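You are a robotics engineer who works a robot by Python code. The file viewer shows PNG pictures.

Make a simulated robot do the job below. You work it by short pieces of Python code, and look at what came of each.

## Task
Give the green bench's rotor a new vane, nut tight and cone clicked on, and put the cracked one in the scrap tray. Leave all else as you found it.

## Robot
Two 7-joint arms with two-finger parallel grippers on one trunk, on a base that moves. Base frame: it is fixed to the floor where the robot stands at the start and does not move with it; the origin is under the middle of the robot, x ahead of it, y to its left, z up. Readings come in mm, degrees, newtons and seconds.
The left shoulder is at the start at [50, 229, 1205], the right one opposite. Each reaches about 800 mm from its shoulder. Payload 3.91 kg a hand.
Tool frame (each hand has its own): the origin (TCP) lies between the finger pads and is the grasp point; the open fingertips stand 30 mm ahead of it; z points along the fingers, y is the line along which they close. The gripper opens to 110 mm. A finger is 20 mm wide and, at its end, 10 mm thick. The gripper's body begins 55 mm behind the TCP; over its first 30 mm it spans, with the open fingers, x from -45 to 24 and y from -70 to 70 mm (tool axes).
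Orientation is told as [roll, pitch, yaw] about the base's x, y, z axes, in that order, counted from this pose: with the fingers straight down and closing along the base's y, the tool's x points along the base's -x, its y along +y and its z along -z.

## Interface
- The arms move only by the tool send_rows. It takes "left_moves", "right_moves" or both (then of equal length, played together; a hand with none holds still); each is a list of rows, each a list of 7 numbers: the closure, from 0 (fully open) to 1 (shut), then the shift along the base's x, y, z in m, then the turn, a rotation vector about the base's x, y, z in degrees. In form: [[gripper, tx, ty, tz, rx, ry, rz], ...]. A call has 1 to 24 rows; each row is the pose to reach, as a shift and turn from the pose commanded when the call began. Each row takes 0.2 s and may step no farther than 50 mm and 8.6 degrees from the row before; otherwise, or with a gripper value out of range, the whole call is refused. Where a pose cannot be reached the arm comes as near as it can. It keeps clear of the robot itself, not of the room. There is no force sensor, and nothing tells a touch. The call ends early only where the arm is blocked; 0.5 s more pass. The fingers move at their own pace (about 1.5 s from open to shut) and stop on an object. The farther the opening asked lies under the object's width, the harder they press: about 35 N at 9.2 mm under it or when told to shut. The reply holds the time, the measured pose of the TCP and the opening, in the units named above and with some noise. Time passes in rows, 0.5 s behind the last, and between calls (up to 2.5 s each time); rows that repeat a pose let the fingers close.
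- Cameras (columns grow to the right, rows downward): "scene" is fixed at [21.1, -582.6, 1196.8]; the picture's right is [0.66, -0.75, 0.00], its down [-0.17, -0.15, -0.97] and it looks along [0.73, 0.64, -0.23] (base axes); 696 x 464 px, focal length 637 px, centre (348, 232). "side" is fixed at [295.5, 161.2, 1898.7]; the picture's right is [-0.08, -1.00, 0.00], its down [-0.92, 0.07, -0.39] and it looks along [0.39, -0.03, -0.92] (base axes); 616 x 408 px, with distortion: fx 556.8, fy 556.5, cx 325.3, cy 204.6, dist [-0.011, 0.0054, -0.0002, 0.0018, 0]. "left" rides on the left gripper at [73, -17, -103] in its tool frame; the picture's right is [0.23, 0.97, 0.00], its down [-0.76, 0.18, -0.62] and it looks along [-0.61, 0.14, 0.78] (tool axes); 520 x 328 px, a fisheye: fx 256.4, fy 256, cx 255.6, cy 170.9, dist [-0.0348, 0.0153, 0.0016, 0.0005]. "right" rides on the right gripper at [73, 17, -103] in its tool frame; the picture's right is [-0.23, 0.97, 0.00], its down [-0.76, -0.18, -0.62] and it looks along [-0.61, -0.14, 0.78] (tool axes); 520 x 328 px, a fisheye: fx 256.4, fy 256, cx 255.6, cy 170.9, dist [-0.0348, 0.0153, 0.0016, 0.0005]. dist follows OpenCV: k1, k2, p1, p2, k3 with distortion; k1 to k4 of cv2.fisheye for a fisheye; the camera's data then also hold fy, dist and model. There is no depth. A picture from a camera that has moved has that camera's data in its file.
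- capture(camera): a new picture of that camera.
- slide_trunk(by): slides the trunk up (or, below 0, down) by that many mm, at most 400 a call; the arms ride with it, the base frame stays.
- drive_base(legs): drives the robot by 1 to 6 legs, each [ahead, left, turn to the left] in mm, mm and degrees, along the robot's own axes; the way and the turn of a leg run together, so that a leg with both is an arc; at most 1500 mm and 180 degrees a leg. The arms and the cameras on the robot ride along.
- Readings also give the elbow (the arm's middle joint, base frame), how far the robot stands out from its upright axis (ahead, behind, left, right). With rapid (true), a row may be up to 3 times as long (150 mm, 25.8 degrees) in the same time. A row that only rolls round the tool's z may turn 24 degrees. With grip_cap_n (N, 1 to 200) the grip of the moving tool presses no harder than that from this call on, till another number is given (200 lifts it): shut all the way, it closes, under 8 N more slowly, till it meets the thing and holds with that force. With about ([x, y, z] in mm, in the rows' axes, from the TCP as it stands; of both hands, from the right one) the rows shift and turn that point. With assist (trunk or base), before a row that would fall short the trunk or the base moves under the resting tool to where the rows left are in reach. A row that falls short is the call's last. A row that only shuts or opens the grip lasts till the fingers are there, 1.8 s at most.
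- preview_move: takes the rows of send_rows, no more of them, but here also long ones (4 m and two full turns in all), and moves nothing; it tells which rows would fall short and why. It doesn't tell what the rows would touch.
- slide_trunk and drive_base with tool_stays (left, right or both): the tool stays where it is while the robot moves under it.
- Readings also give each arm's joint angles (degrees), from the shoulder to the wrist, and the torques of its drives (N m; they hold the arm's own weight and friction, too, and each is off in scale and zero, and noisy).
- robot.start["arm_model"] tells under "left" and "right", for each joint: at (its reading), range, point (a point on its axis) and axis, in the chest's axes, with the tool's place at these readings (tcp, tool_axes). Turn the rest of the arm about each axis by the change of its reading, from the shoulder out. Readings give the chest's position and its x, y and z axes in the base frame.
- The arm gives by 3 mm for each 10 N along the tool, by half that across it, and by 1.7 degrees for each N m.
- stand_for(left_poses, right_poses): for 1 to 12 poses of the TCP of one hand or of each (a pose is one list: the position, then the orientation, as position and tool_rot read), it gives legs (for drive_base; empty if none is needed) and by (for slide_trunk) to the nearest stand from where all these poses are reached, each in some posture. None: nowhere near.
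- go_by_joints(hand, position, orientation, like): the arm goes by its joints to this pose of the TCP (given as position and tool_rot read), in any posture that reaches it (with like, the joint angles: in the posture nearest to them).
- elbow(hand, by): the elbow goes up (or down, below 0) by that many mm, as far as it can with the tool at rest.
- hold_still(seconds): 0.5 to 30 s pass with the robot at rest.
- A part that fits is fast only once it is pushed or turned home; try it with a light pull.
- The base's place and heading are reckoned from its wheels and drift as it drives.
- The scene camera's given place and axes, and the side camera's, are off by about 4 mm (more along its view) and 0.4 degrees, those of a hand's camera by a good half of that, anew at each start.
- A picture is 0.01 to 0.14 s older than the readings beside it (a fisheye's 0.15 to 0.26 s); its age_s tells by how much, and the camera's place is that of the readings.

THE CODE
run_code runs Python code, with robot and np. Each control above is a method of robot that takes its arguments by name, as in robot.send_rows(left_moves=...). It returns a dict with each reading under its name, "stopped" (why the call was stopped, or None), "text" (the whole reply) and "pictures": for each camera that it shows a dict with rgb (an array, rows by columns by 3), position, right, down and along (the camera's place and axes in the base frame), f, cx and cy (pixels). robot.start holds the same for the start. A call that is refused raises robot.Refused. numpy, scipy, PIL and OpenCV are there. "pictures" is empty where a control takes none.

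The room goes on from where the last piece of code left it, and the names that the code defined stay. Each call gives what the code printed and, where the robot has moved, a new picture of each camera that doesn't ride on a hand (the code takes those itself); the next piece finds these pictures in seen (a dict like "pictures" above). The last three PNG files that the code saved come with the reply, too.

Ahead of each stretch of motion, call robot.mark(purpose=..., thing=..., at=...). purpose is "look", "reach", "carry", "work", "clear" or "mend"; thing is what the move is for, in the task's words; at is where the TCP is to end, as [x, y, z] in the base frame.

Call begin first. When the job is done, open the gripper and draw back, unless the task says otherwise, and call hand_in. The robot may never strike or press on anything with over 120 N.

Request:
begin()

```text
The code runs in /workdir/runs/start0.
time_s: 0.0
left_position: [509.3, 246.1, 1162.1]
left_tool_rot: [0.0, 0.0, 0.1]
left_opening: 110.0
left_joint angles: [102.8, 42.5, -82.4, 83.1, -82.3, 107.1, -137.5]
left_joint torques: [12.23, -1.3, 7.45, -0.59, -0.13, -0.02, 0.05]
left_elbow: [286.9, 424.7, 1260.3]
right_position: [405.4, -96.2, 1185.0]
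right_tool_rot: [-0.1, 0.1, -0.1]
right_opening: 110.1
right_joint angles: [124.5, 30.5, -101.0, 101.7, -59.8, 91.3, -111.2]
right_joint torques: [16.66, -0.13, 6.53, -2.77, -0.04, -0.01, -0.03]
right_elbow: [281.5, -366.9, 1357.2]
trunk travel left (down, up): [-425.0, 78.0]
robot x, y, heading: [-2.4, 1.4, 0.1]
stands out: [558.0, 295.0, 490.0, 431.0]
chest position: [0.8, -0.1, 1204.0]
chest axes: [[1.0, 0.0, 0.0], [0.0, 1.0, 0.0], [0.0, 0.0, 1.0]]
at 0 s; pictures: scene, side
```

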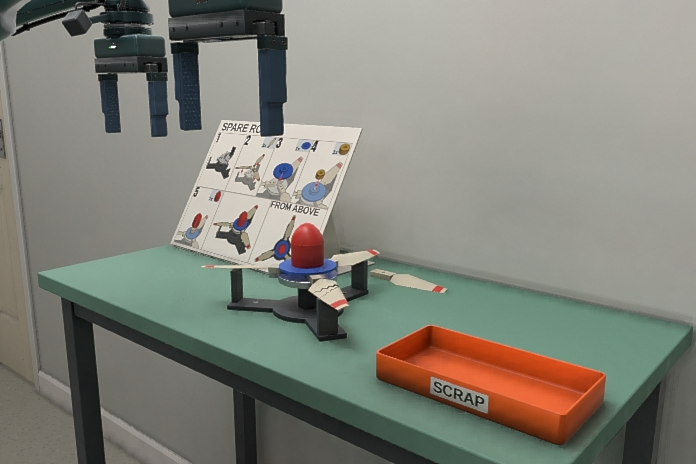

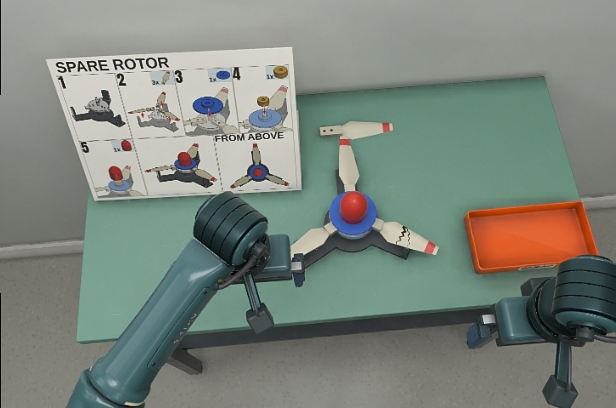

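```python
import numpy as np, cv2
from PIL import Image
print(robot.start.keys())
P=robot.start['pictures']
for k,v in P.items():
    print(k,{a:(b if a!='rgb' else b.shape) for a,b in v.items()})
def save(name,rgb,box=None,s=1):
    im=Image.fromarray(rgb)
    if box: im=im.crop(box)
    im=im.resize((int(im.width*s),int(im.height*s)),Image.BICUBIC)
    im.save(name)
save('card.png',P['side']['rgb'],(40,40,310,205),5)
save('rotor_side.png',P['side']['rgb'],(280,105,460,285),6)
save('rotor_scene.png',P['scene']['rgb'],(160,110,460,350),4)
print(robot.start['arm_model'])
```

```text
dict_keys(['stopped', 'text', 'time_s', 'left_position', 'left_tool_rot', 'left_opening', 'left_joint angles', 'left_joint torques', 'left_elbow', 'right_position', 'right_tool_rot', 'right_opening', 'right_joint angles', 'right_joint torques', 'right_elbow', 'trunk travel left (down, up)', 'robot x, y, heading', 'stands out', 'chest position', 'chest axes', 'pictures', 'arm_model'])
scene {'position': array([  21.1, -582.6, 1196.8]), 'right': array([ 0.656 , -0.7547,  0.    ]), 'down': array([-0.174 , -0.1512, -0.9731]), 'along': array([ 0.7344,  0.6384, -0.2305]), 'f': 637.4, 'cx': 348.0, 'cy': 232.0, 'age_s': 0.098, 'rgb': (464, 696, 3)}
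right {'position': array([ 332.8,  -79.9, 1287.9]), 'right': array([2.268e-01, 9.739e-01, 9.000e-04]), 'down': array([ 0.7606, -0.1777,  0.6245]), 'along': array([ 0.6084, -0.141 , -0.7811]), 'f': 256.4, 'cx': 255.6, 'cy': 170.9, 'fy': 256.0, 'dist': array([-0.0348,  0.0153,  0.0016,  0.0005]), 'model': 'fisheye', 'age_s': 0.206, 'rgb': (328, 520, 3)}
left {'position': array([ 437.1,  228.2, 1266.1]), 'right': array([-2.276e-01,  9.737e-01,  5.000e-04]), 'down': array([0.761 , 0.1776, 0.6241]), 'along': array([ 0.6076,  0.1424, -0.7813]), 'f': 256.4, 'cx': 255.6, 'cy': 170.9, 'fy': 256.0, 'dist': array([-0.0348,  0.0153,  0.0016,  0.0005]), 'model': 'fisheye', 'age_s': 0.185, 'rgb': (328, 520, 3)}
side {'position': array([ 295.5,  161.2, 1898.7]), 'right': array([-0.0789, -0.9969,  0.    ]), 'down': array([-0.9177,  0.0727, -0.3905]), 'along': array([ 0.3893, -0.0308, -0.9206]), 'f': 556.8, 'cx': 325.3, 'cy': 204.6, 'fy': 556.5, 'dist': array([-0.011 ,  0.0054, -0.0002,  0.0018,  0.    ]), 'model': 'radial', 'age_s': 0.094, 'rgb': (408, 616, 3)}
{'left': {'at': [102.78, 42.45, -82.44, 83.13, -82.25, 107.07, -137.48], 'range': [[-66.0, 170.0], [-23.0, 147.0], [-147.0, 147.0], [2.0, 144.0], [-164.0, 164.0], [-115.0, 115.0], [-172.0, 172.0]], 'point': [[50.0, 164.6, 0.0], [50.0, 229.0, 0.0], [116.9, 291.8, 15.2], [285.5, 423.6, 56.1], [366.0, 376.8, 86.9], [509.8, 245.2, 146.8], [509.9, 245.2, 91.8]], 'axis': [[0.0, -1.0, 0.0], [-0.2212, 0.0, 0.9752], [-0.7195, -0.675, -0.1632], [0.3059, -0.097, -0.9471], [-0.7051, 0.6454, -0.2938], [0.6752, 0.7377, 0.0001], [-0.0003, 0.0001, 1.0]], 'slides': [False, False, False, False, False, False, False], 'tcp': [509.9, 245.1, -43.2], 'tool_axes': [[-1.0, -0.0009, -0.0003], [-0.0009, 1.0, -0.0001], [0.0003, -0.0001, -1.0]]}, 'right': {'at':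 [124.52, 30.46, -101.0, 101.72, -59.77, 91.28, -111.21], 'range': [[-66.0, 170.0], [-23.0, 147.0], [-147.0, 147.0], [2.0, 144.0], [-164.0, 164.0], [-115.0, 115.0], [-172.0, 172.0]], 'point': [[50.0, -164.6, 0.0], [50.0, -229.0, 0.0], [116.1, -276.1, 45.4], [280.5, -369.2, 153.9], [331.4, -286.3, 166.2], [405.4, -96.2, 170.9], [405.5, -96.2, 115.9]], 'axis': [[0.0, -1.0, 0.0], [0.5667, 0.0, -0.8239], [0.7103, -0.5069, 0.4885], [-0.4766, 0.1645, 0.8636], [0.363, 0.9315, 0.0229], [-0.9318, 0.3631, -0.0004], [0.0006, 0.0004, -1.0]], 'slides': [False, False, False, False, False, False, False], 'tcp': [405.6, -96.2, -19.1], 'tool_axes': [[-1.0, 0.0014, -0.0006], [0.0014, 1.0, 0.0004], [0.0006, 0.0004, -1.0]]}}
at 0 s; pictures: card.png, rotor_side.png, rotor_scene.png
```

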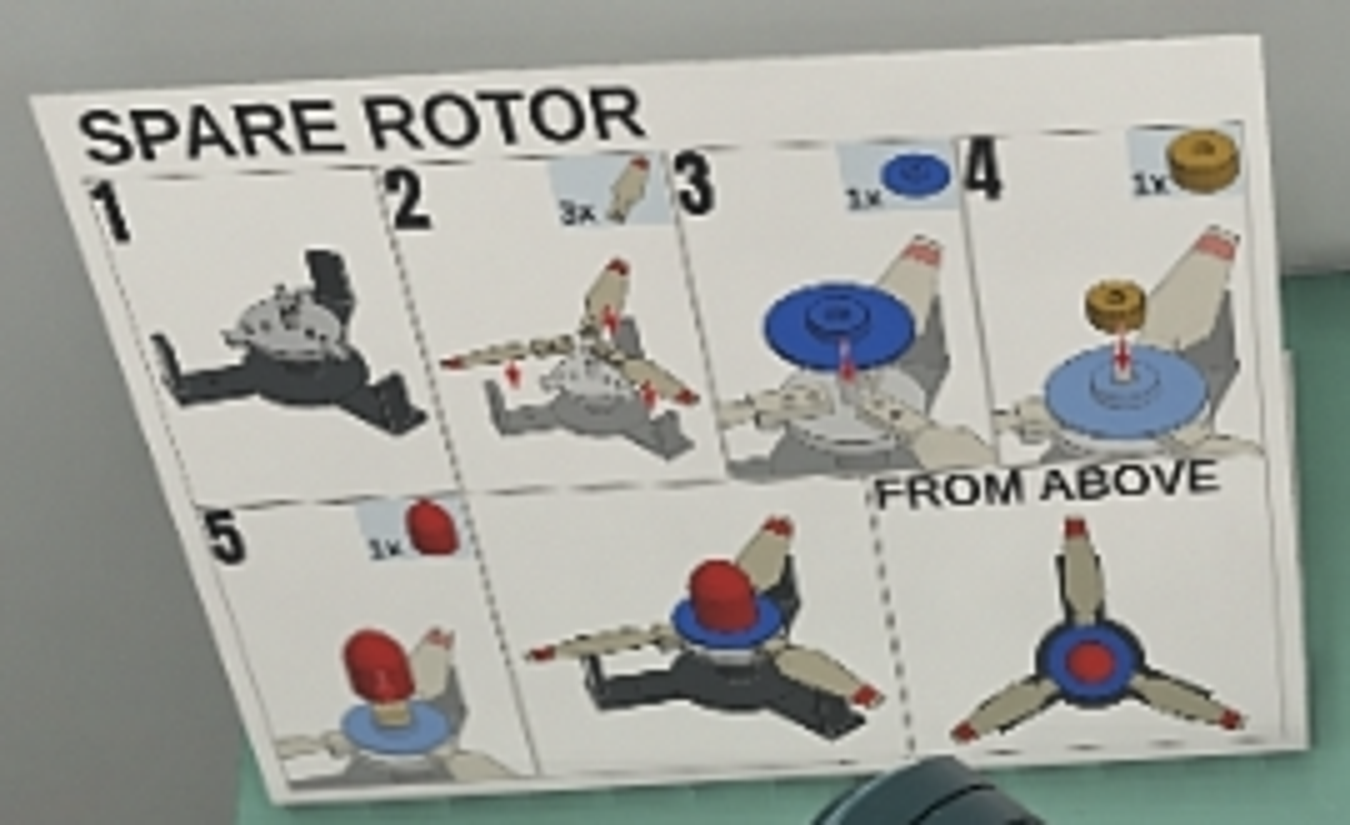

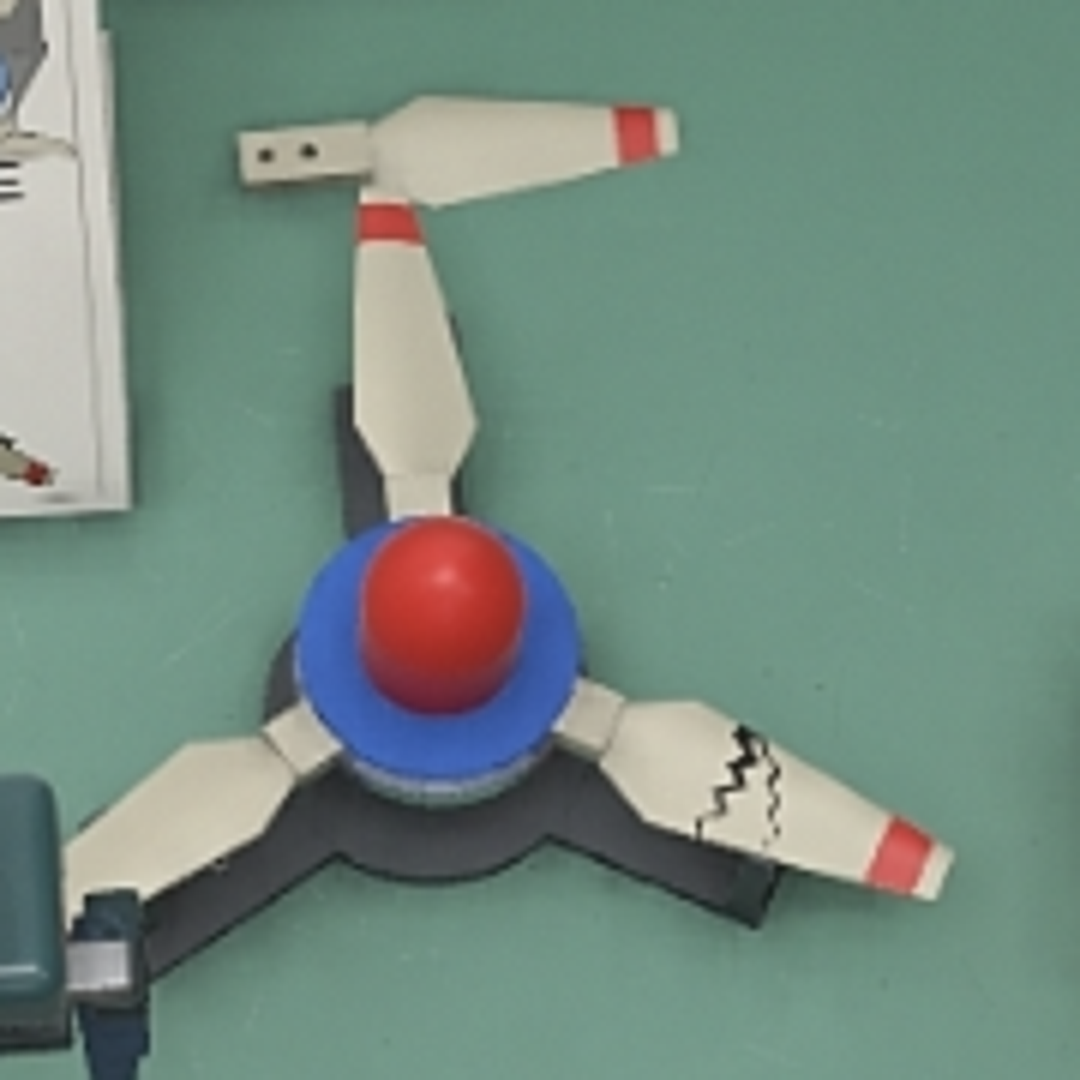

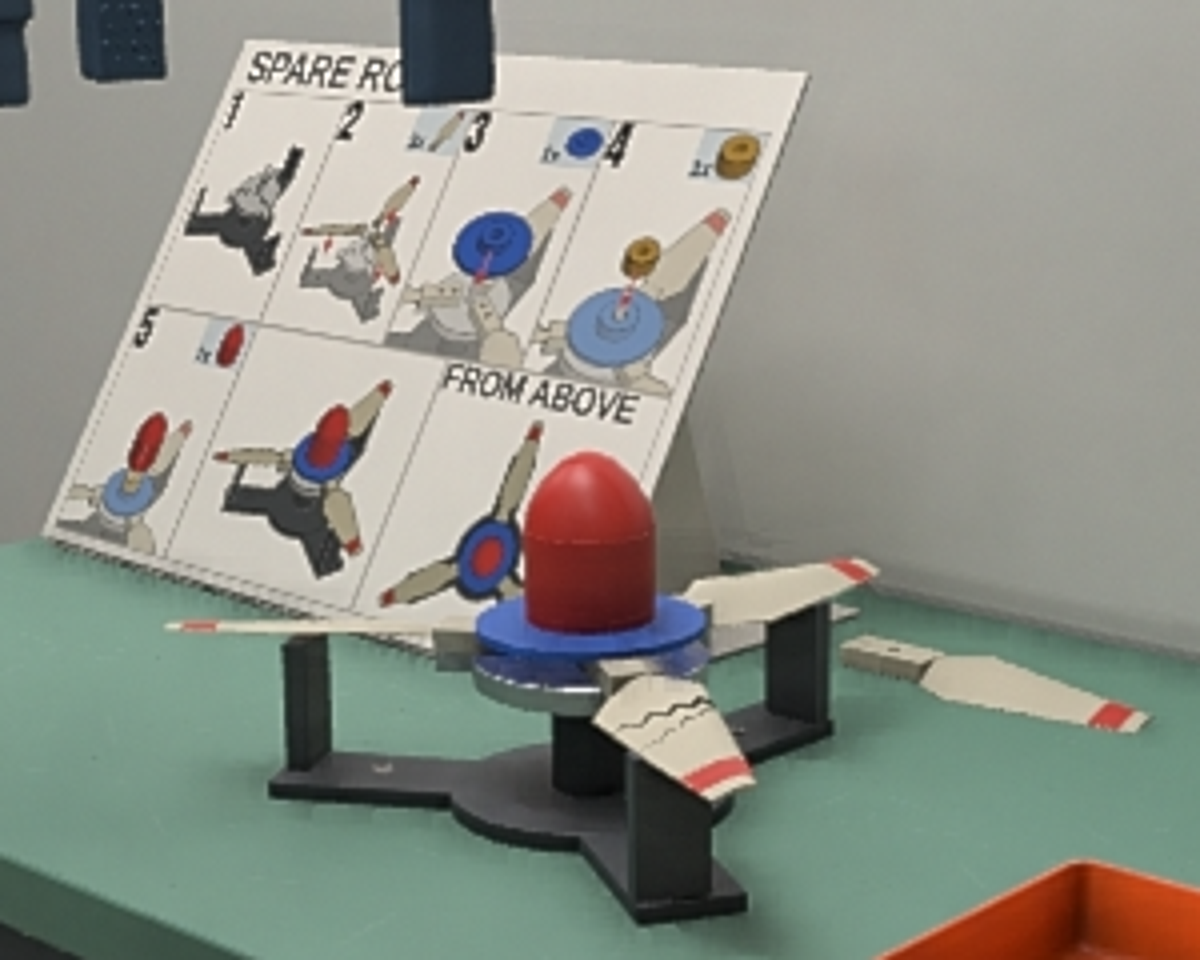

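```python
save('l0.png',P['left']['rgb'],None,2.5)
save('r0.png',P['right']['rgb'],None,2.5)
# average multiple frames for noise
def avg(cam,n=8):
    fr=[]
    for i in range(n):
        r=robot.capture(camera=cam)
        p=r['pictures'][cam]
        fr.append(p['rgb'].astype(np.float32))
    p=dict(p); p['rgb']=np.clip(np.mean(fr,0)+0.5,0,255).astype(np.uint8)
    return p
r=robot.capture(camera='side'); print(r['text'])
```

```text
taken
at 0 s; pictures: l0.png, r0.png
```

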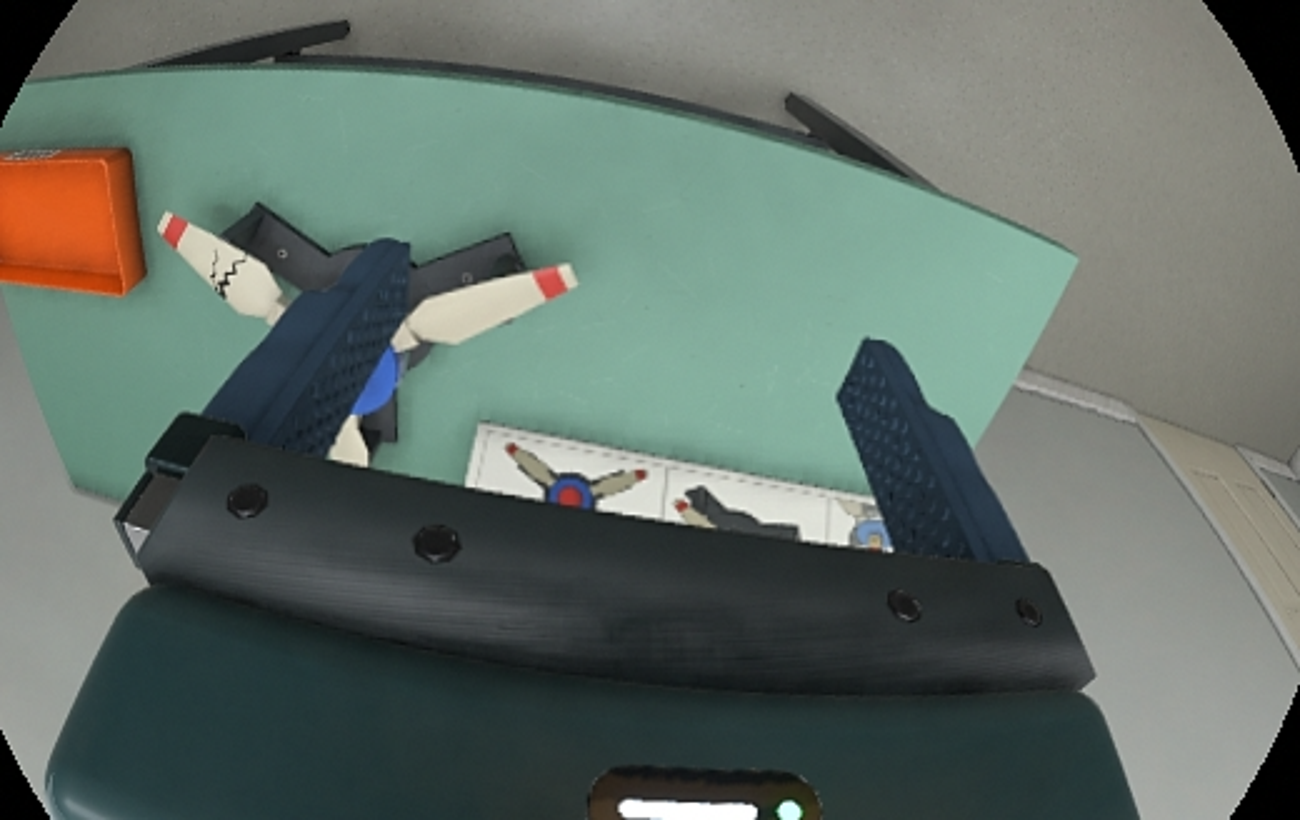

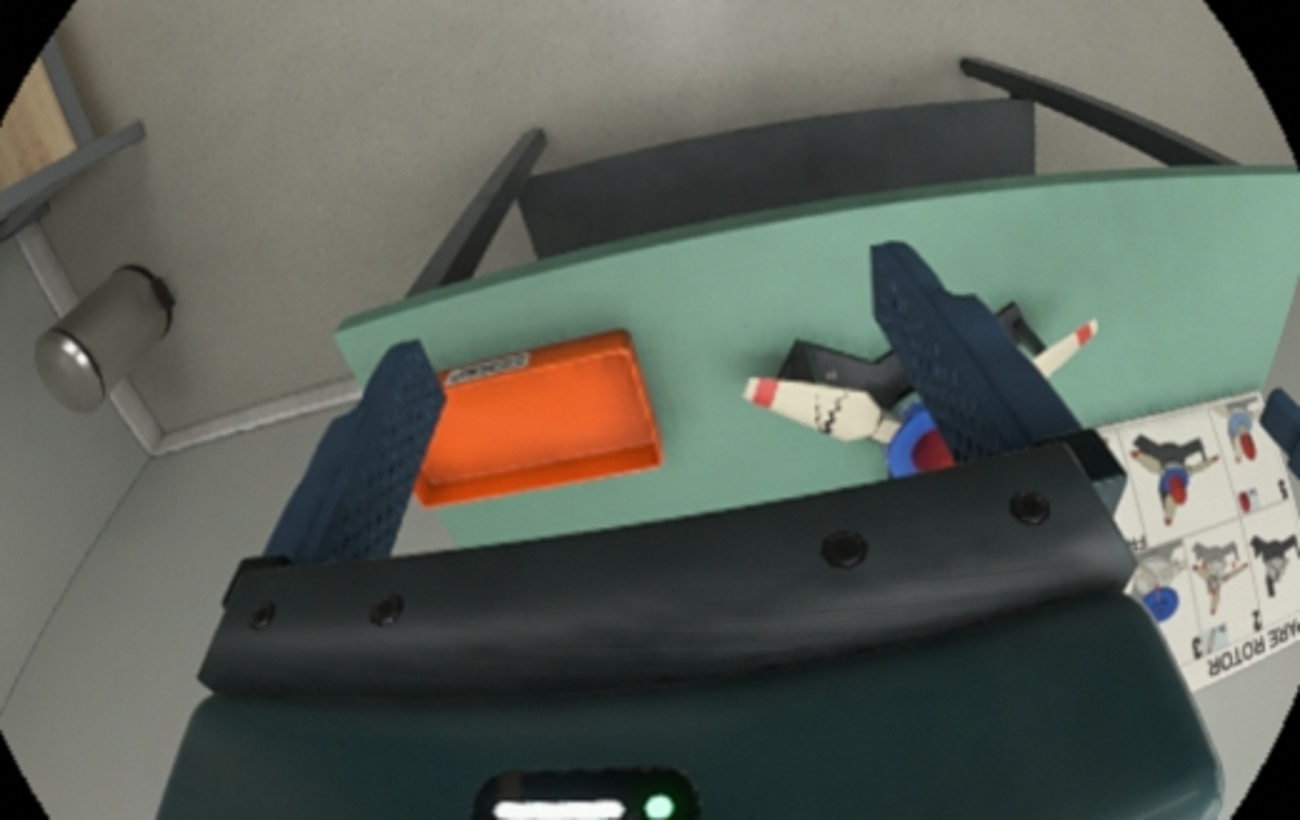

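```python
from PIL import ImageDraw
from scipy.spatial.transform import Rotation as Rot
from scipy.optimize import least_squares
np.set_printoptions(precision=2,suppress=True,linewidth=150)
def camR(p):
    R=np.array([p['right'],p['down'],p['along']],float)
    U,S,Vt=np.linalg.svd(R); return U@Vt
def proj(p,X):
    X=np.atleast_2d(np.array(X,float)); c=(X-p['position'])@camR(p).T
    f=p['f']; fy=p.get('fy',f); m=p.get('model')
    if m=='fisheye':
        r=np.hypot(c[:,0],c[:,1]); th=np.arctan2(r,c[:,2]); k=p['dist']
        td=th*(1+k[0]*th**2+k[1]*th**4+k[2]*th**6+k[3]*th**8)
        x=c[:,0]/np.maximum(r,1e-9)*td; y=c[:,1]/np.maximum(r,1e-9)*td
    else:
        x=c[:,0]/c[:,2]; y=c[:,1]/c[:,2]
        if m=='radial':
            k1,k2,p1,p2,k3=p['dist']; r2=x*x+y*y; g=1+k1*r2+k2*r2**2+k3*r2**3
            x,y=x*g+2*p1*x*y+p2*(r2+2*x*x), y*g+p1*(r2+2*y*y)+2*p2*x*y
    return np.stack([f*x+p['cx'],fy*y+p['cy']],1)
def ray(p,u,v):
    f=p['f']; fy=p.get('fy',f); m=p.get('model')
    x=(u-p['cx'])/f; y=(v-p['cy'])/fy
    if m=='fisheye':
        td=np.hypot(x,y); th=td; k=p['dist']
        for i in range(20): th=td/(1+k[0]*th**2+k[1]*th**4+k[2]*th**6+k[3]*th**8)
        d=np.array([x/td*np.sin(th),y/td*np.sin(th),np.cos(th)])
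    else:
        if m=='radial':
            k1,k2,p1,p2,k3=p['dist']; x0,y0=x,y
            for i in range(20):
                r2=x*x+y*y; g=1+k1*r2+k2*r2**2+k3*r2**3
                x,y=(x0-(2*p1*x*y+p2*(r2+2*x*x)))/g,(y0-(p1*(r2+2*y*y)+2*p2*x*y))/g
        d=np.array([x,y,1.]); d/=np.linalg.norm(d)
    return camR(p).T@d
def onz(p,u,v,z):
    d=ray(p,u,v); return p['position']+d*(z-p['position'][2])/d[2]
def tri(obs):
    A=np.zeros((3,3)); b=np.zeros(3)
    for p,u,v in obs:
        d=ray(p,u,v); M=np.eye(3)-np.outer(d,d); A+=M; b+=M@p['position']
    X=np.linalg.solve(A,b)
    return X,[proj(p,X)[0]-[u,v] for p,u,v in obs]
def zoom(name,p,box,s,grid=10,pts=None,lines=None,gain=1.0,gamma=1.0):
    # pixel centres at integer coordinates
    rgb=p['rgb'] if isinstance(p,dict) else p
    if gain!=1 or gamma!=1: rgb=np.clip(255*(rgb/255.*gain)**gamma,0,255).astype(np.uint8)
    im=Image.fromarray(rgb).crop(box); im=im.resize((im.width*s,im.height*s),Image.BICUBIC)
    d=ImageDraw.Draw(im)
    T=lambda u,v:((u-box[0]+.5)*s,(v-box[1]+.5)*s)
    if grid:
        for u in range(-(-box[0]//grid)*grid,box[2],grid):
            x=T(u,0)[0]; d.line([x,0,x,8],fill=(255,255,0)); d.text((x+2,8),str(u),fill=(255,255,0))
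            for v in range(-(-box[1]//grid)*grid,box[3],grid):
                y=T(0,v)[1]; d.ellipse([x-1,y-1,x+1,y+1],fill=(255,255,0))
        for v in range(-(-box[1]//grid)*grid,box[3],grid):
            y=T(0,v)[1]; d.line([0,y,8,y],fill=(255,255,0)); d.text((10,y-5),str(v),fill=(255,255,0))
    if pts is not None:
        for u,v in pts:
            x,y=T(u,v); d.line([x-5,y,x+5,y],fill=(255,0,255)); d.line([x,y-5,x,y+5],fill=(255,0,255))
    if lines is not None:
        for L in lines:
            d.line([T(u,v) for u,v in L],fill=(0,255,255))
    im.save(name)
A0={c:avg(c,10) for c in ['scene','side','left','right']}
zoom('a.png',A0['scene'],(195,210,455,350),5)
zoom('b.png',A0['side'],(285,110,445,275),7)
zoom('c.png',A0['left'],(50,70,250,200),6)
```

```text
at 0 s; pictures: a.png, b.png, c.png
```

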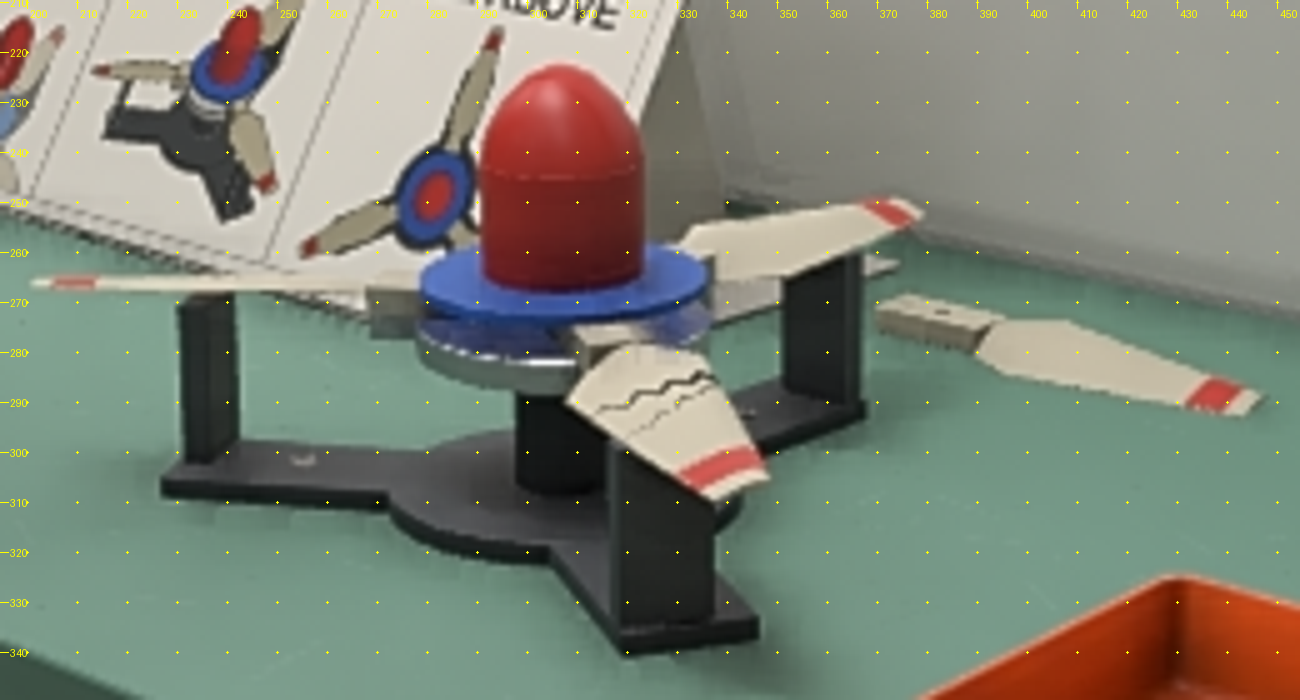

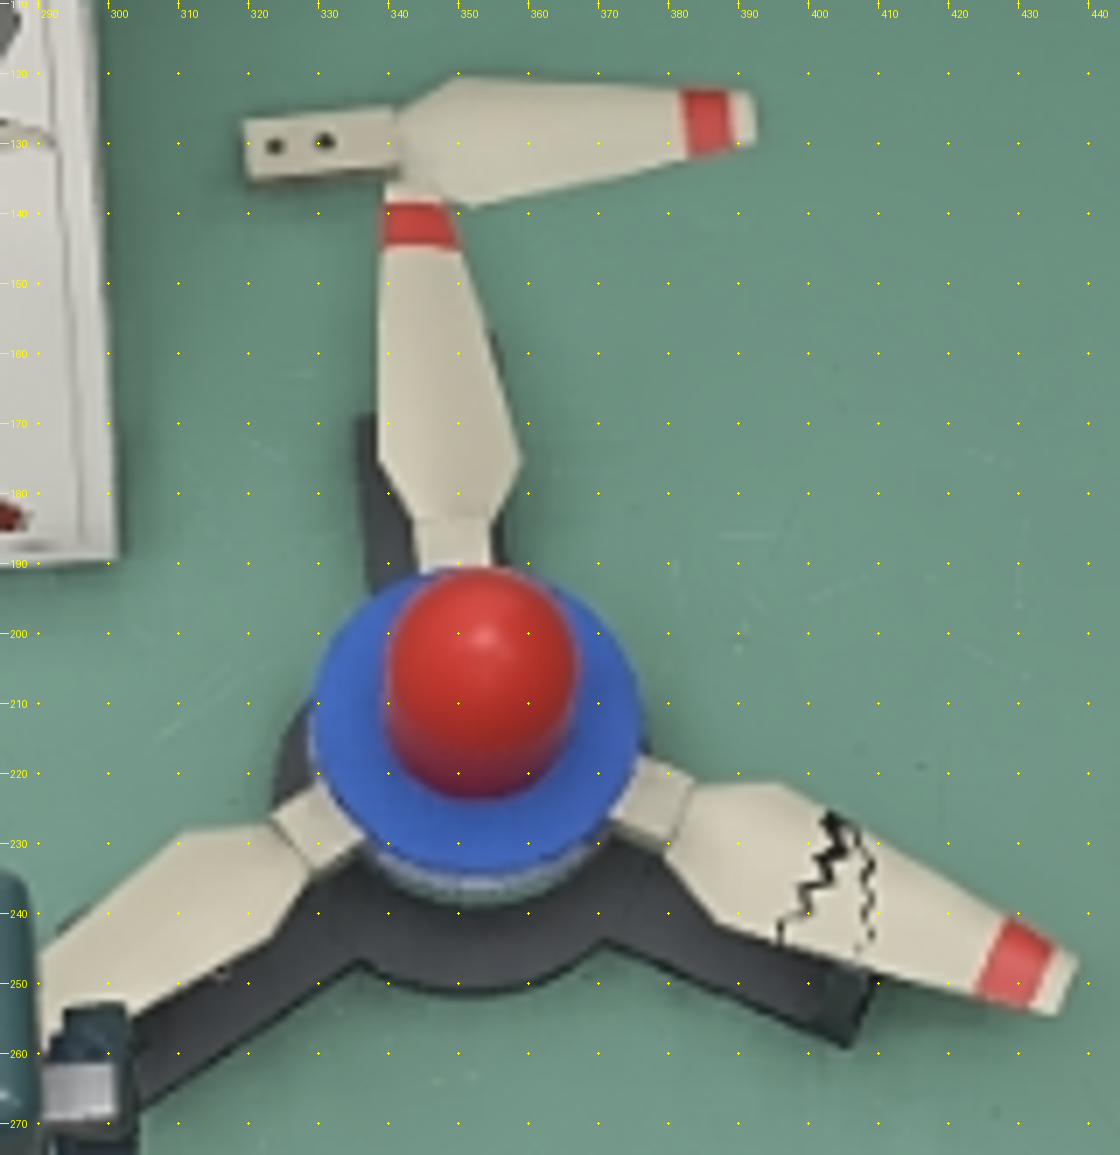

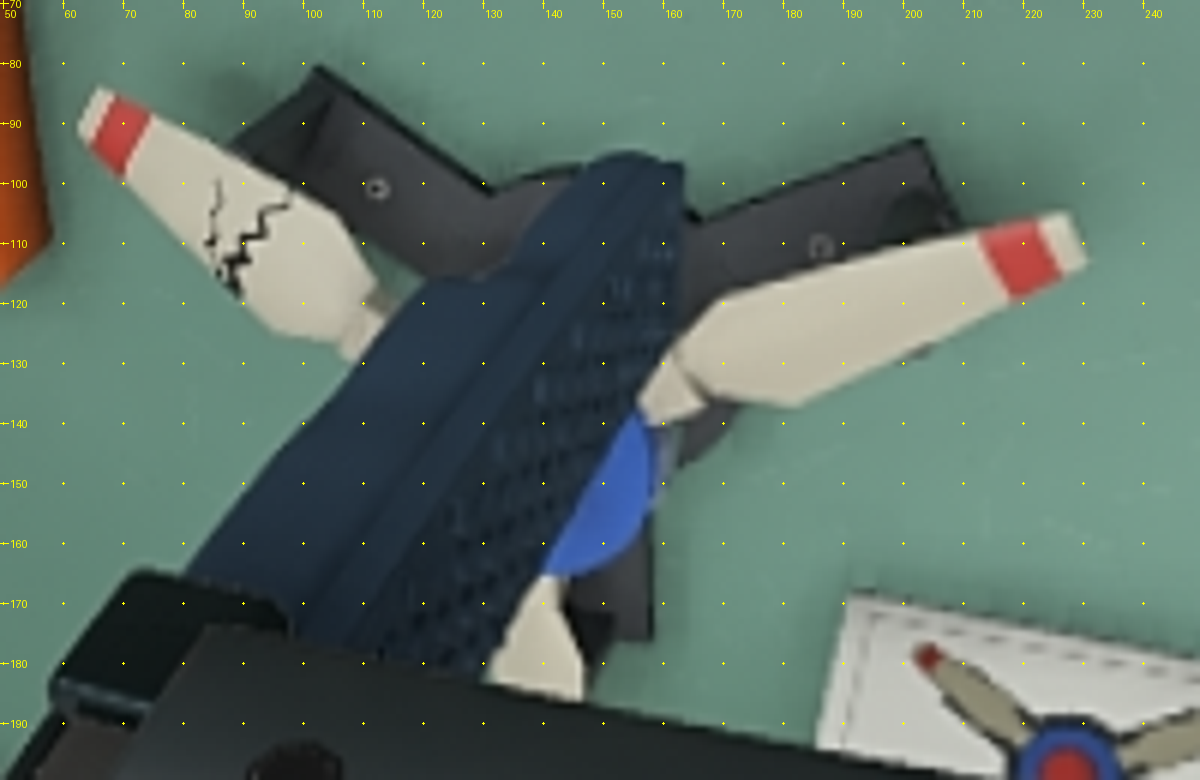

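```python
def redc(p,box,th=40):
    x0,y0,x1,y1=box; a=p['rgb'][y0:y1,x0:x1].astype(float)
    w=np.clip(a[...,0]-a[...,1]-15,0,None); w=np.minimum(w/np.percentile(w[w>20],70),1)
    vv,uu=np.mgrid[y0:y1,x0:x1]
    return (w*uu).sum()/w.sum(),(w*vv).sum()/w.sum()
sc,sd,lf,rt=[A0[c] for c in ['scene','side','left','right']]
crk=[(sc,*redc(sc,(326,295,352,312))),(sd,*redc(sd,(420,236,440,258))),(lf,*redc(lf,(60,82,78,102))),(rt,*redc(rt,(296,147,316,168)))]
print([o[1:] for o in crk]); print(tri(crk)); print(tri(crk[:2])); print(tri(crk[2:]))
lv=[(sc,*redc(sc,(200,262,218,270))),(lf,*redc(lf,(208,102,230,123))),(rt,*redc(rt,(427,125,442,142)))]
print([o[1:] for o in lv]); print(tri(lv))
fv=[(sc,*redc(sc,(363,246,382,258))),(sd,*redc(sd,(336,136,353,148)))]
print(tri(fv))
nv=[(sc,*redc(sc,(428,282,446,295))),(sd,*redc(sd,(378,119,393,135)))]
print(tri(nv))
print('plate',tri([(sc,307.3,265.5),(sd,352.3,212)]))
print('apex',tri([(sc,307.2,222.5),(sd,353.5,198)]))
zoom('a.png',sc,(0,200,696,464),2,grid=20)
zoom('b.png',sd,(0,40,616,408),2,grid=20)
zoom('c.png',rt,(120,90,520,220),3,grid=20)
```

```text
[(np.float64(338.47637850796775), np.float64(302.90734734170064)), (np.float64(429.49104995992525), np.float64(247.4092973550628)), (np.float64(69.50735076467684), np.float64(91.85788521624734)), (np.float64(305.82789341540456), np.float64(156.531924084123))]
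(array([608.99, -55.53, 917.84]), [array([ 0.25, -2.4 ]), array([-0.87,  0.13]), array([ 1.54, -0.91]), array([-2.27,  0.25])])
(array([608.81, -56.83, 915.41]), [array([ 0.91, -0.39]), array([-0.38,  0.58])])
(array([605.62, -52.23, 925.33]), [array([ 0.36, -0.84]), array([-0.03,  0.87])])
[(np.float64(209.90929535232388), np.float64(265.9887556221889)), (np.float64(219.5778243671703), np.float64(112.57052268478834)), (np.float64(433.03998400639733), np.float64(133.23550579768093))]
(array([608.92, 216.25, 915.75]), [array([ 0.48, -2.05]), array([ 2.26, -1.27]), array([-1.7 ,  0.13])])
(array([847.29,  79.68, 911.13]), [array([ 0.34, -0.16]), array([-0.19,  0.26])])
(array([908.86, -16.74, 851.68]), [array([ 1.24, -0.62]), array([-0.68,  0.87])])
plate (array([688.55,  79.22, 922.2 ]), [array([ 0.46, -0.19]), array([-0.21,  0.34])])
apex (array([688.97,  79.58, 989.18]), [array([-0.06,  0.02]), array([ 0.03, -0.04])])
at 0 s; pictures: a.png, b.png, c.png
```

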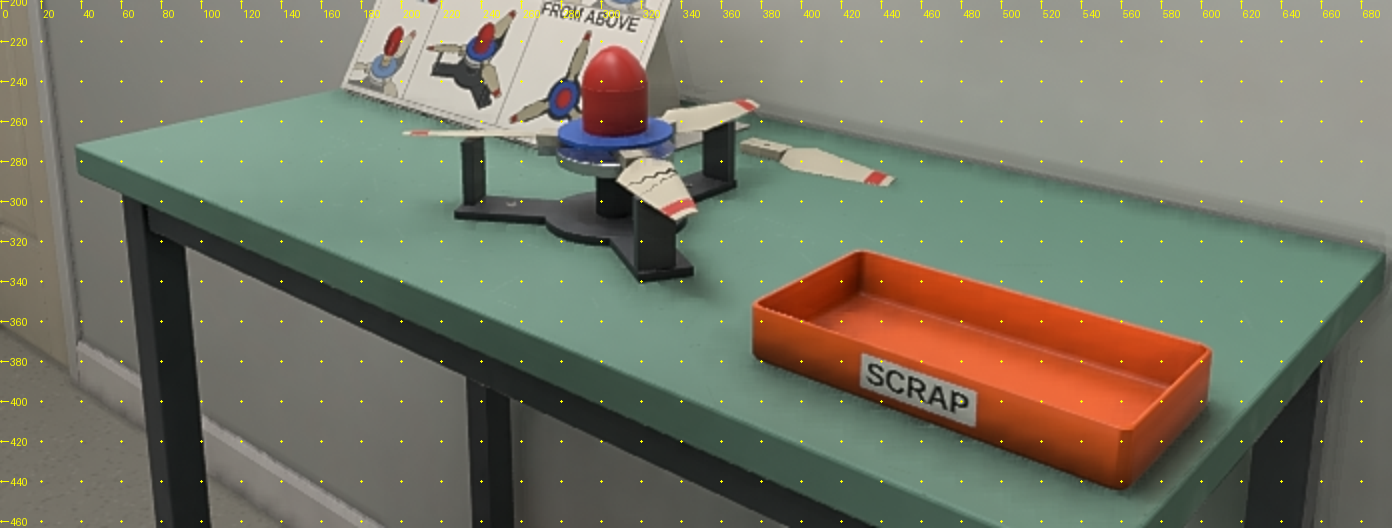

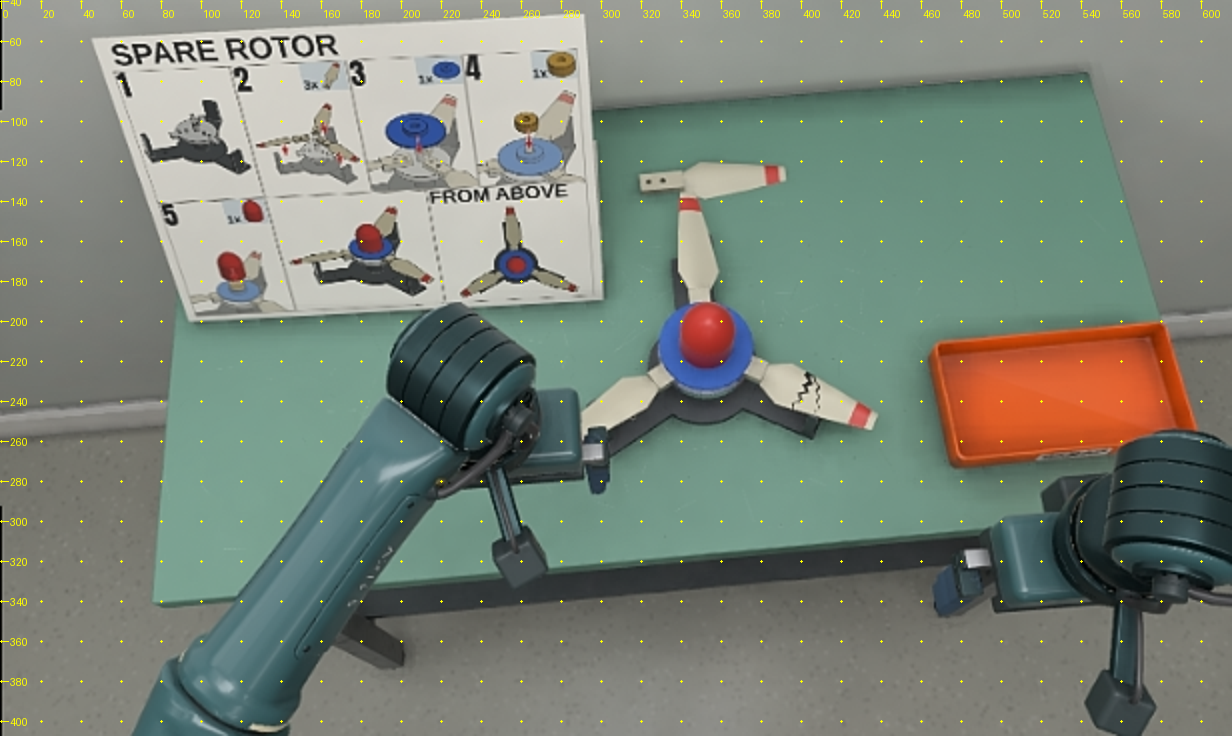

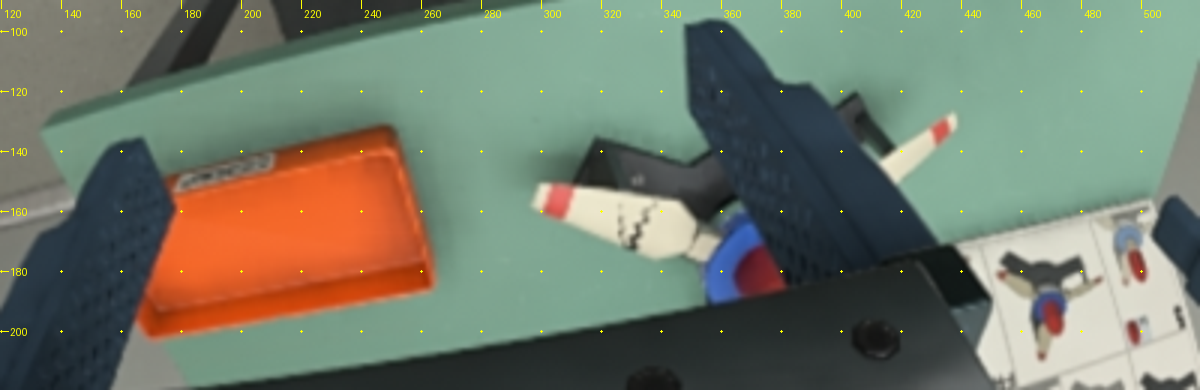

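```python
print('near-left corner',tri([(sc,38,272),(sd,76,339.5),(lf,430.8,103)]))
print('far-right corner',tri([(sc,692,326),(sd,543,75.5)]))
for nm,o in dict(trayA=[(sc,376,351),(sd,475,272),(rt,250,137)],trayB=[(sc,430,324.5),(sd,465,211),(rt,264,186)],trayC=[(sc,605,374),(sd,582,201),(rt,170,202)]).items():
    print(nm,tri(o))
print('stand corner',tri([(sc,319.5,340.5),(sd,406,259.5),(lf,102.5,80.3),(rt,318.5,135.5)]))
zt=848
for nm,(u,v) in dict(hole1=(323.9,130.4),hole2=(331,129.7),c1=(319.3,126.6),c2=(320,134.6),c3=(341,124.6),c4=(341.5,133),tip1=(392,122.8),tip2=(392.5,129.8),w1=(350,120.5),w2=(352,139)).items():
    print(nm,onz(sd,u,v,zt+11))
print('cone width',np.linalg.norm(onz(sd,339.6,207,950)-onz(sd,367,206,950)), (323.3-290.9)/637.4*((np.array([689,79,940])-sc['position'])@sc['along']))
print('plate width',np.linalg.norm(onz(sd,329,212,922)-onz(sd,376,212,922)))
for z in range(840,1000,10): print(z,proj(sc,[689,79.5,z]))
zoom('a.png',sd,(125,55,300,140),8,grid=0)
zoom('b.png',sc,(200,120,365,215),8,grid=0)
zoom('c.png',sd,(45,65,225,205),7,grid=0)
```

```text
near-left corner (array([504.76, 612.99, 848.12]), [array([-1.06, -0.46]), array([-0.61, -0.48]), array([-1.1 , -0.38])])
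far-right corner (array([1016.35, -389.23,  848.59]), [array([ 1.76, -0.94]), array([-1.  ,  0.86])])
trayA (array([ 567.86, -145.27,  884.62]), [array([-3.75,  1.7 ]), array([ 1.15, -1.74]), array([-0.24,  0.45])])
trayB (array([ 689.69, -145.19,  884.35]), [array([ 0.11, -0.49]), array([-0.32, -0.27]), array([-0.36, -0.45])])
trayC (array([ 691.31, -374.11,  885.71]), [array([ 1.2 , -0.63]), array([-3.  ,  0.27]), array([-1.81,  0.23])])
stand corner (array([608.74, -20.03, 855.58]), [array([-0.14, -2.38]), array([-0.83, -0.3 ]), array([ 1.48, -0.81]), array([-2.46, -0.02])])
hole1 [908.26 115.76 859.  ]
hole2 [908.78 100.4  859.  ]
c1 [918.47 124.92 859.  ]
c2 [898.58 124.9  859.  ]
c3 [919.72  77.82 859.  ]
c4 [898.85  78.62 859.  ]
tip1 [915.46 -32.51 859.  ]
tip2 [898.04 -31.39 859.  ]
w1 [928.42  57.46 859.  ]
w2 [882.4  57.6 859. ]
cone width 50.69463848565571 49.41145378098531
plate width 89.01500184299374
840 [[308.6  315.81]]
850 [[308.51 309.76]]
860 [[308.42 303.68]]
870 [[308.33 297.57]]
880 [[308.23 291.43]]
890 [[308.14 285.27]]
900 [[308.05 279.07]]
910 [[307.95 272.85]]
920 [[307.86 266.6 ]]
930 [[307.76 260.32]]
940 [[307.67 254.01]]
950 [[307.57 247.67]]
960 [[307.47 241.29]]
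970 [[307.38 234.89]]
980 [[307.28 228.46]]
990 [[307.18 222.  ]]
at 0 s; pictures: a.png, b.png, c.png
```

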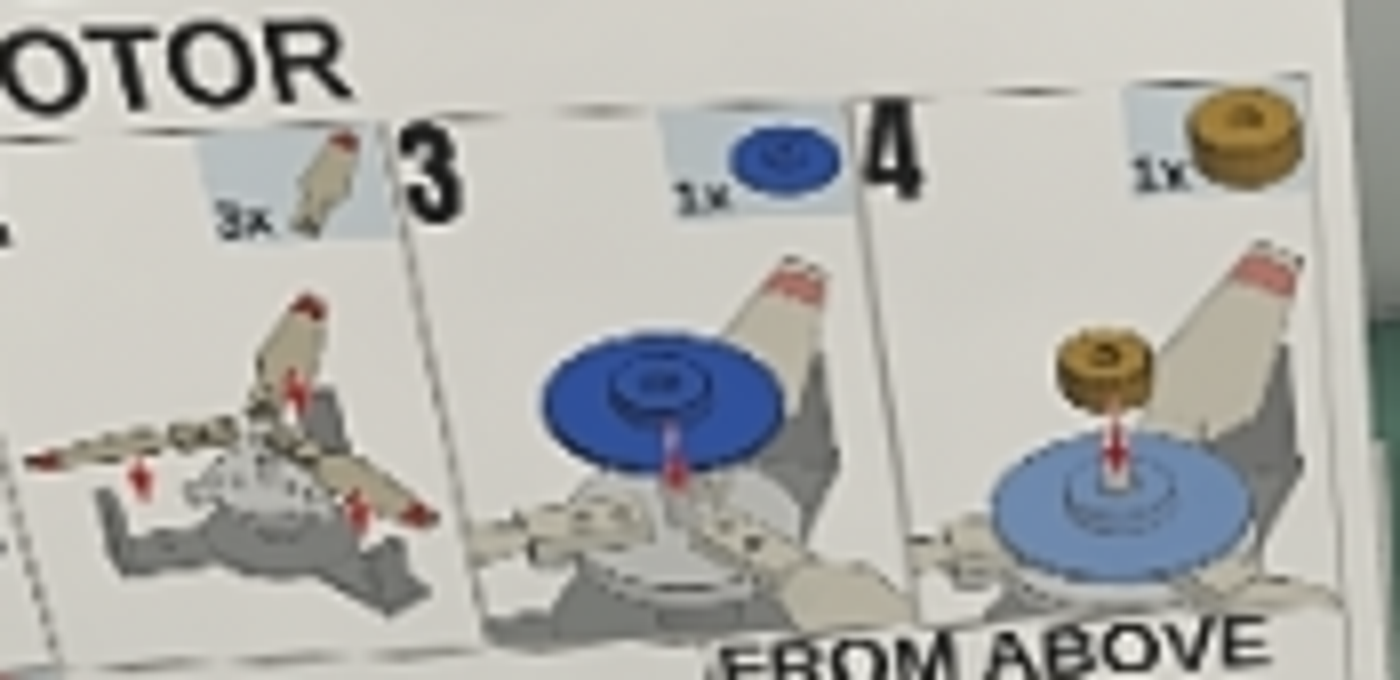

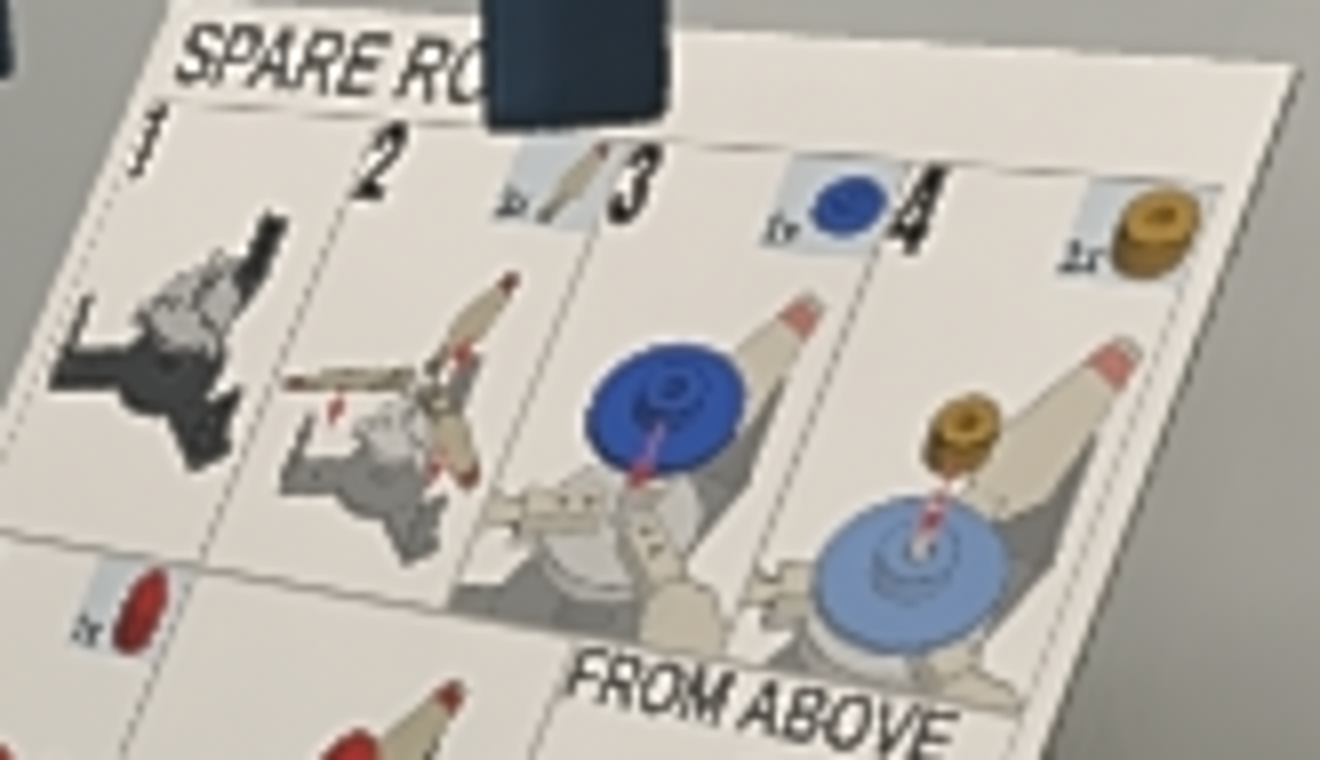

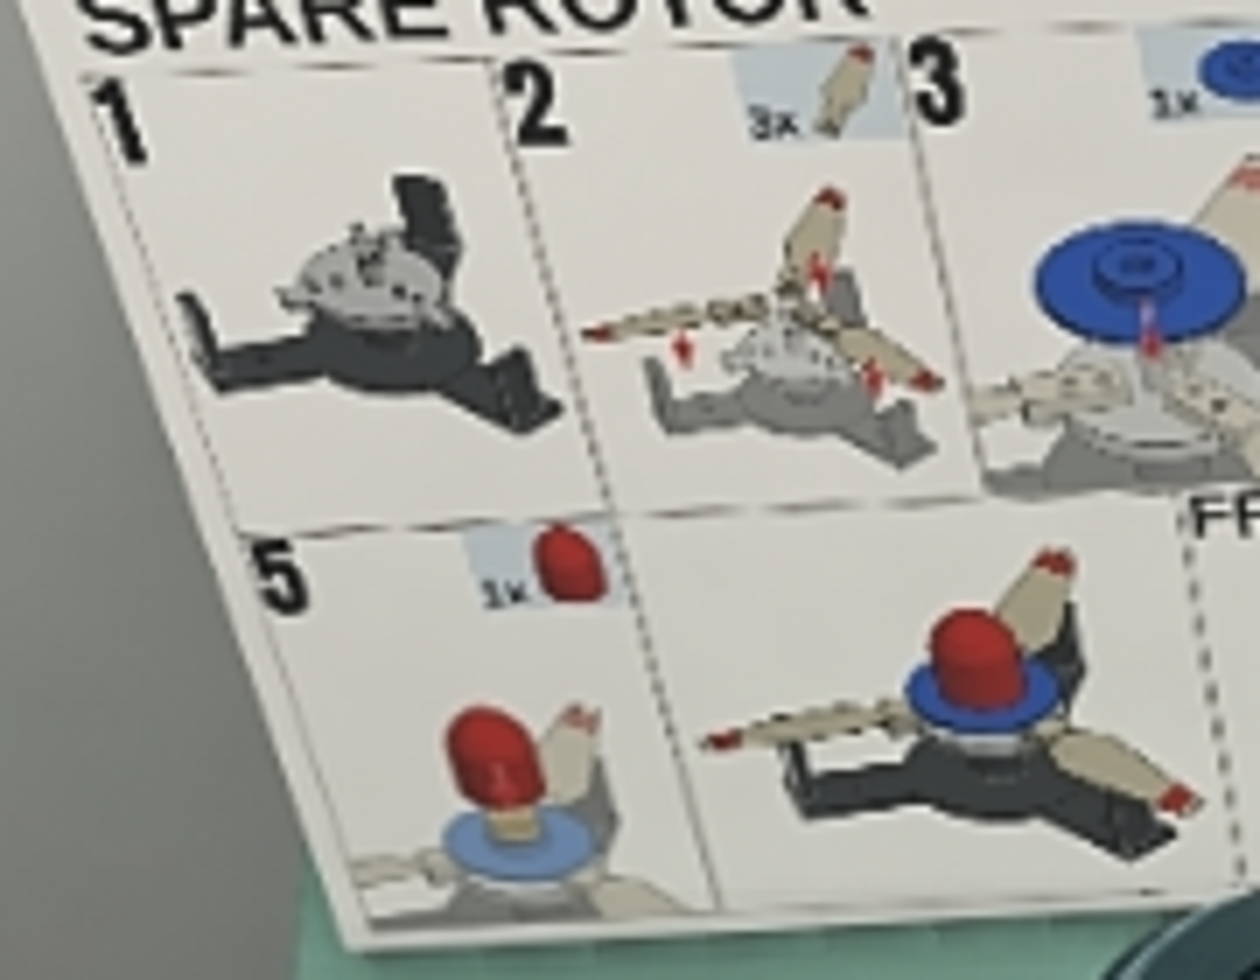

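```python
def sf(**k):
    try:
        r=robot.stand_for(**k); print(r if not isinstance(r,dict) else r.get('text'))
        return r
    except robot.Refused as e: print('refused',e)
sf(right_poses=[[908,88,878,0,0,-90]])
sf(right_poses=[[908,88,878,0,0,90]])
sf(left_poses=[[908,88,878,0,0,90]])
sf(left_poses=[[689,79,950,0,0,90]],right_poses=[[689,79,950,0,0,-90]])
sf(left_poses=[[689,79,950,0,0,90]],right_poses=[[908,88,878,0,0,-90],[689,79,950,0,0,-90],[630,-210,900,0,0,-90]])
# lower shelf and legs
print('shelf', [onz(rt,u,v,z) for (u,v) in [(208,71),(413,41)] for z in (150,200,250,300)])
print('legs', onz(rt,216,52,0), onz(rt,386,25,0), onz(lf,139,10,0), onz(lf,316,38,0), onz(sd,198,372,0))
print(tri([(rt,386,25),(lf,316,38),(sd,197,371)]))
print('card',tri([(sd,301.5,189.5),(lf,192,168.5),(rt,441,171)]), tri([(sd,291.5,47),(sc,361.5,128)]), tri([(sd,46,59),(sc,221.5,120.5)]))
```

```text
legs: [[225.0, 75.0, 0.0], [0.0, 0.0, 60.0]]
by: 0.0
legs: [[225.0, 75.0, 0.0], [0.0, 0.0, 60.0]]
by: 0.0
legs: [[225.0, 0.0, 0.0], [0.0, 0.0, -60.0]]
by: 0.0
legs: [[225.0, 75.0, 0.0]]
by: 0.0
legs: None
by: None
shelf [array([ 599.15, -364.35,  150.  ]), array([ 587.44, -351.86,  200.  ]), array([ 575.74, -339.36,  250.  ]), array([ 564.04, -326.86,  300.  ]), array([602.23, 646.96, 150.  ]), array([590.4 , 615.02, 200.  ]), array([578.56, 583.08, 250.  ]), array([566.72, 551.14, 300.  ])]
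legs [ 545.94 -332.31    0.  ] [541.09 570.39   0.  ] [ 557.1  -336.95    0.  ] [543.66 556.95   0.  ] [534.4  563.18   0.  ]
(array([538.12, 557.45,  21.83]), [array([-0.31,  0.11]), array([ 1.4 , -0.31]), array([ 1.36, -1.08])])
card (array([674.87, 189.64, 992.59]), [array([-9.27, 19.5 ]), array([-1.54,  4.8 ]), array([-7.64, 14.45])]) (array([ 928.04,  171.23, 1113.84]), [array([-0.52,  0.72]), array([ 0.74, -0.4 ])]) (array([ 941.79,  598.53, 1109.51]), [array([-0.13,  0.21]), array([ 0.18, -0.06])])
at 0 s; pictures: scene, side
```

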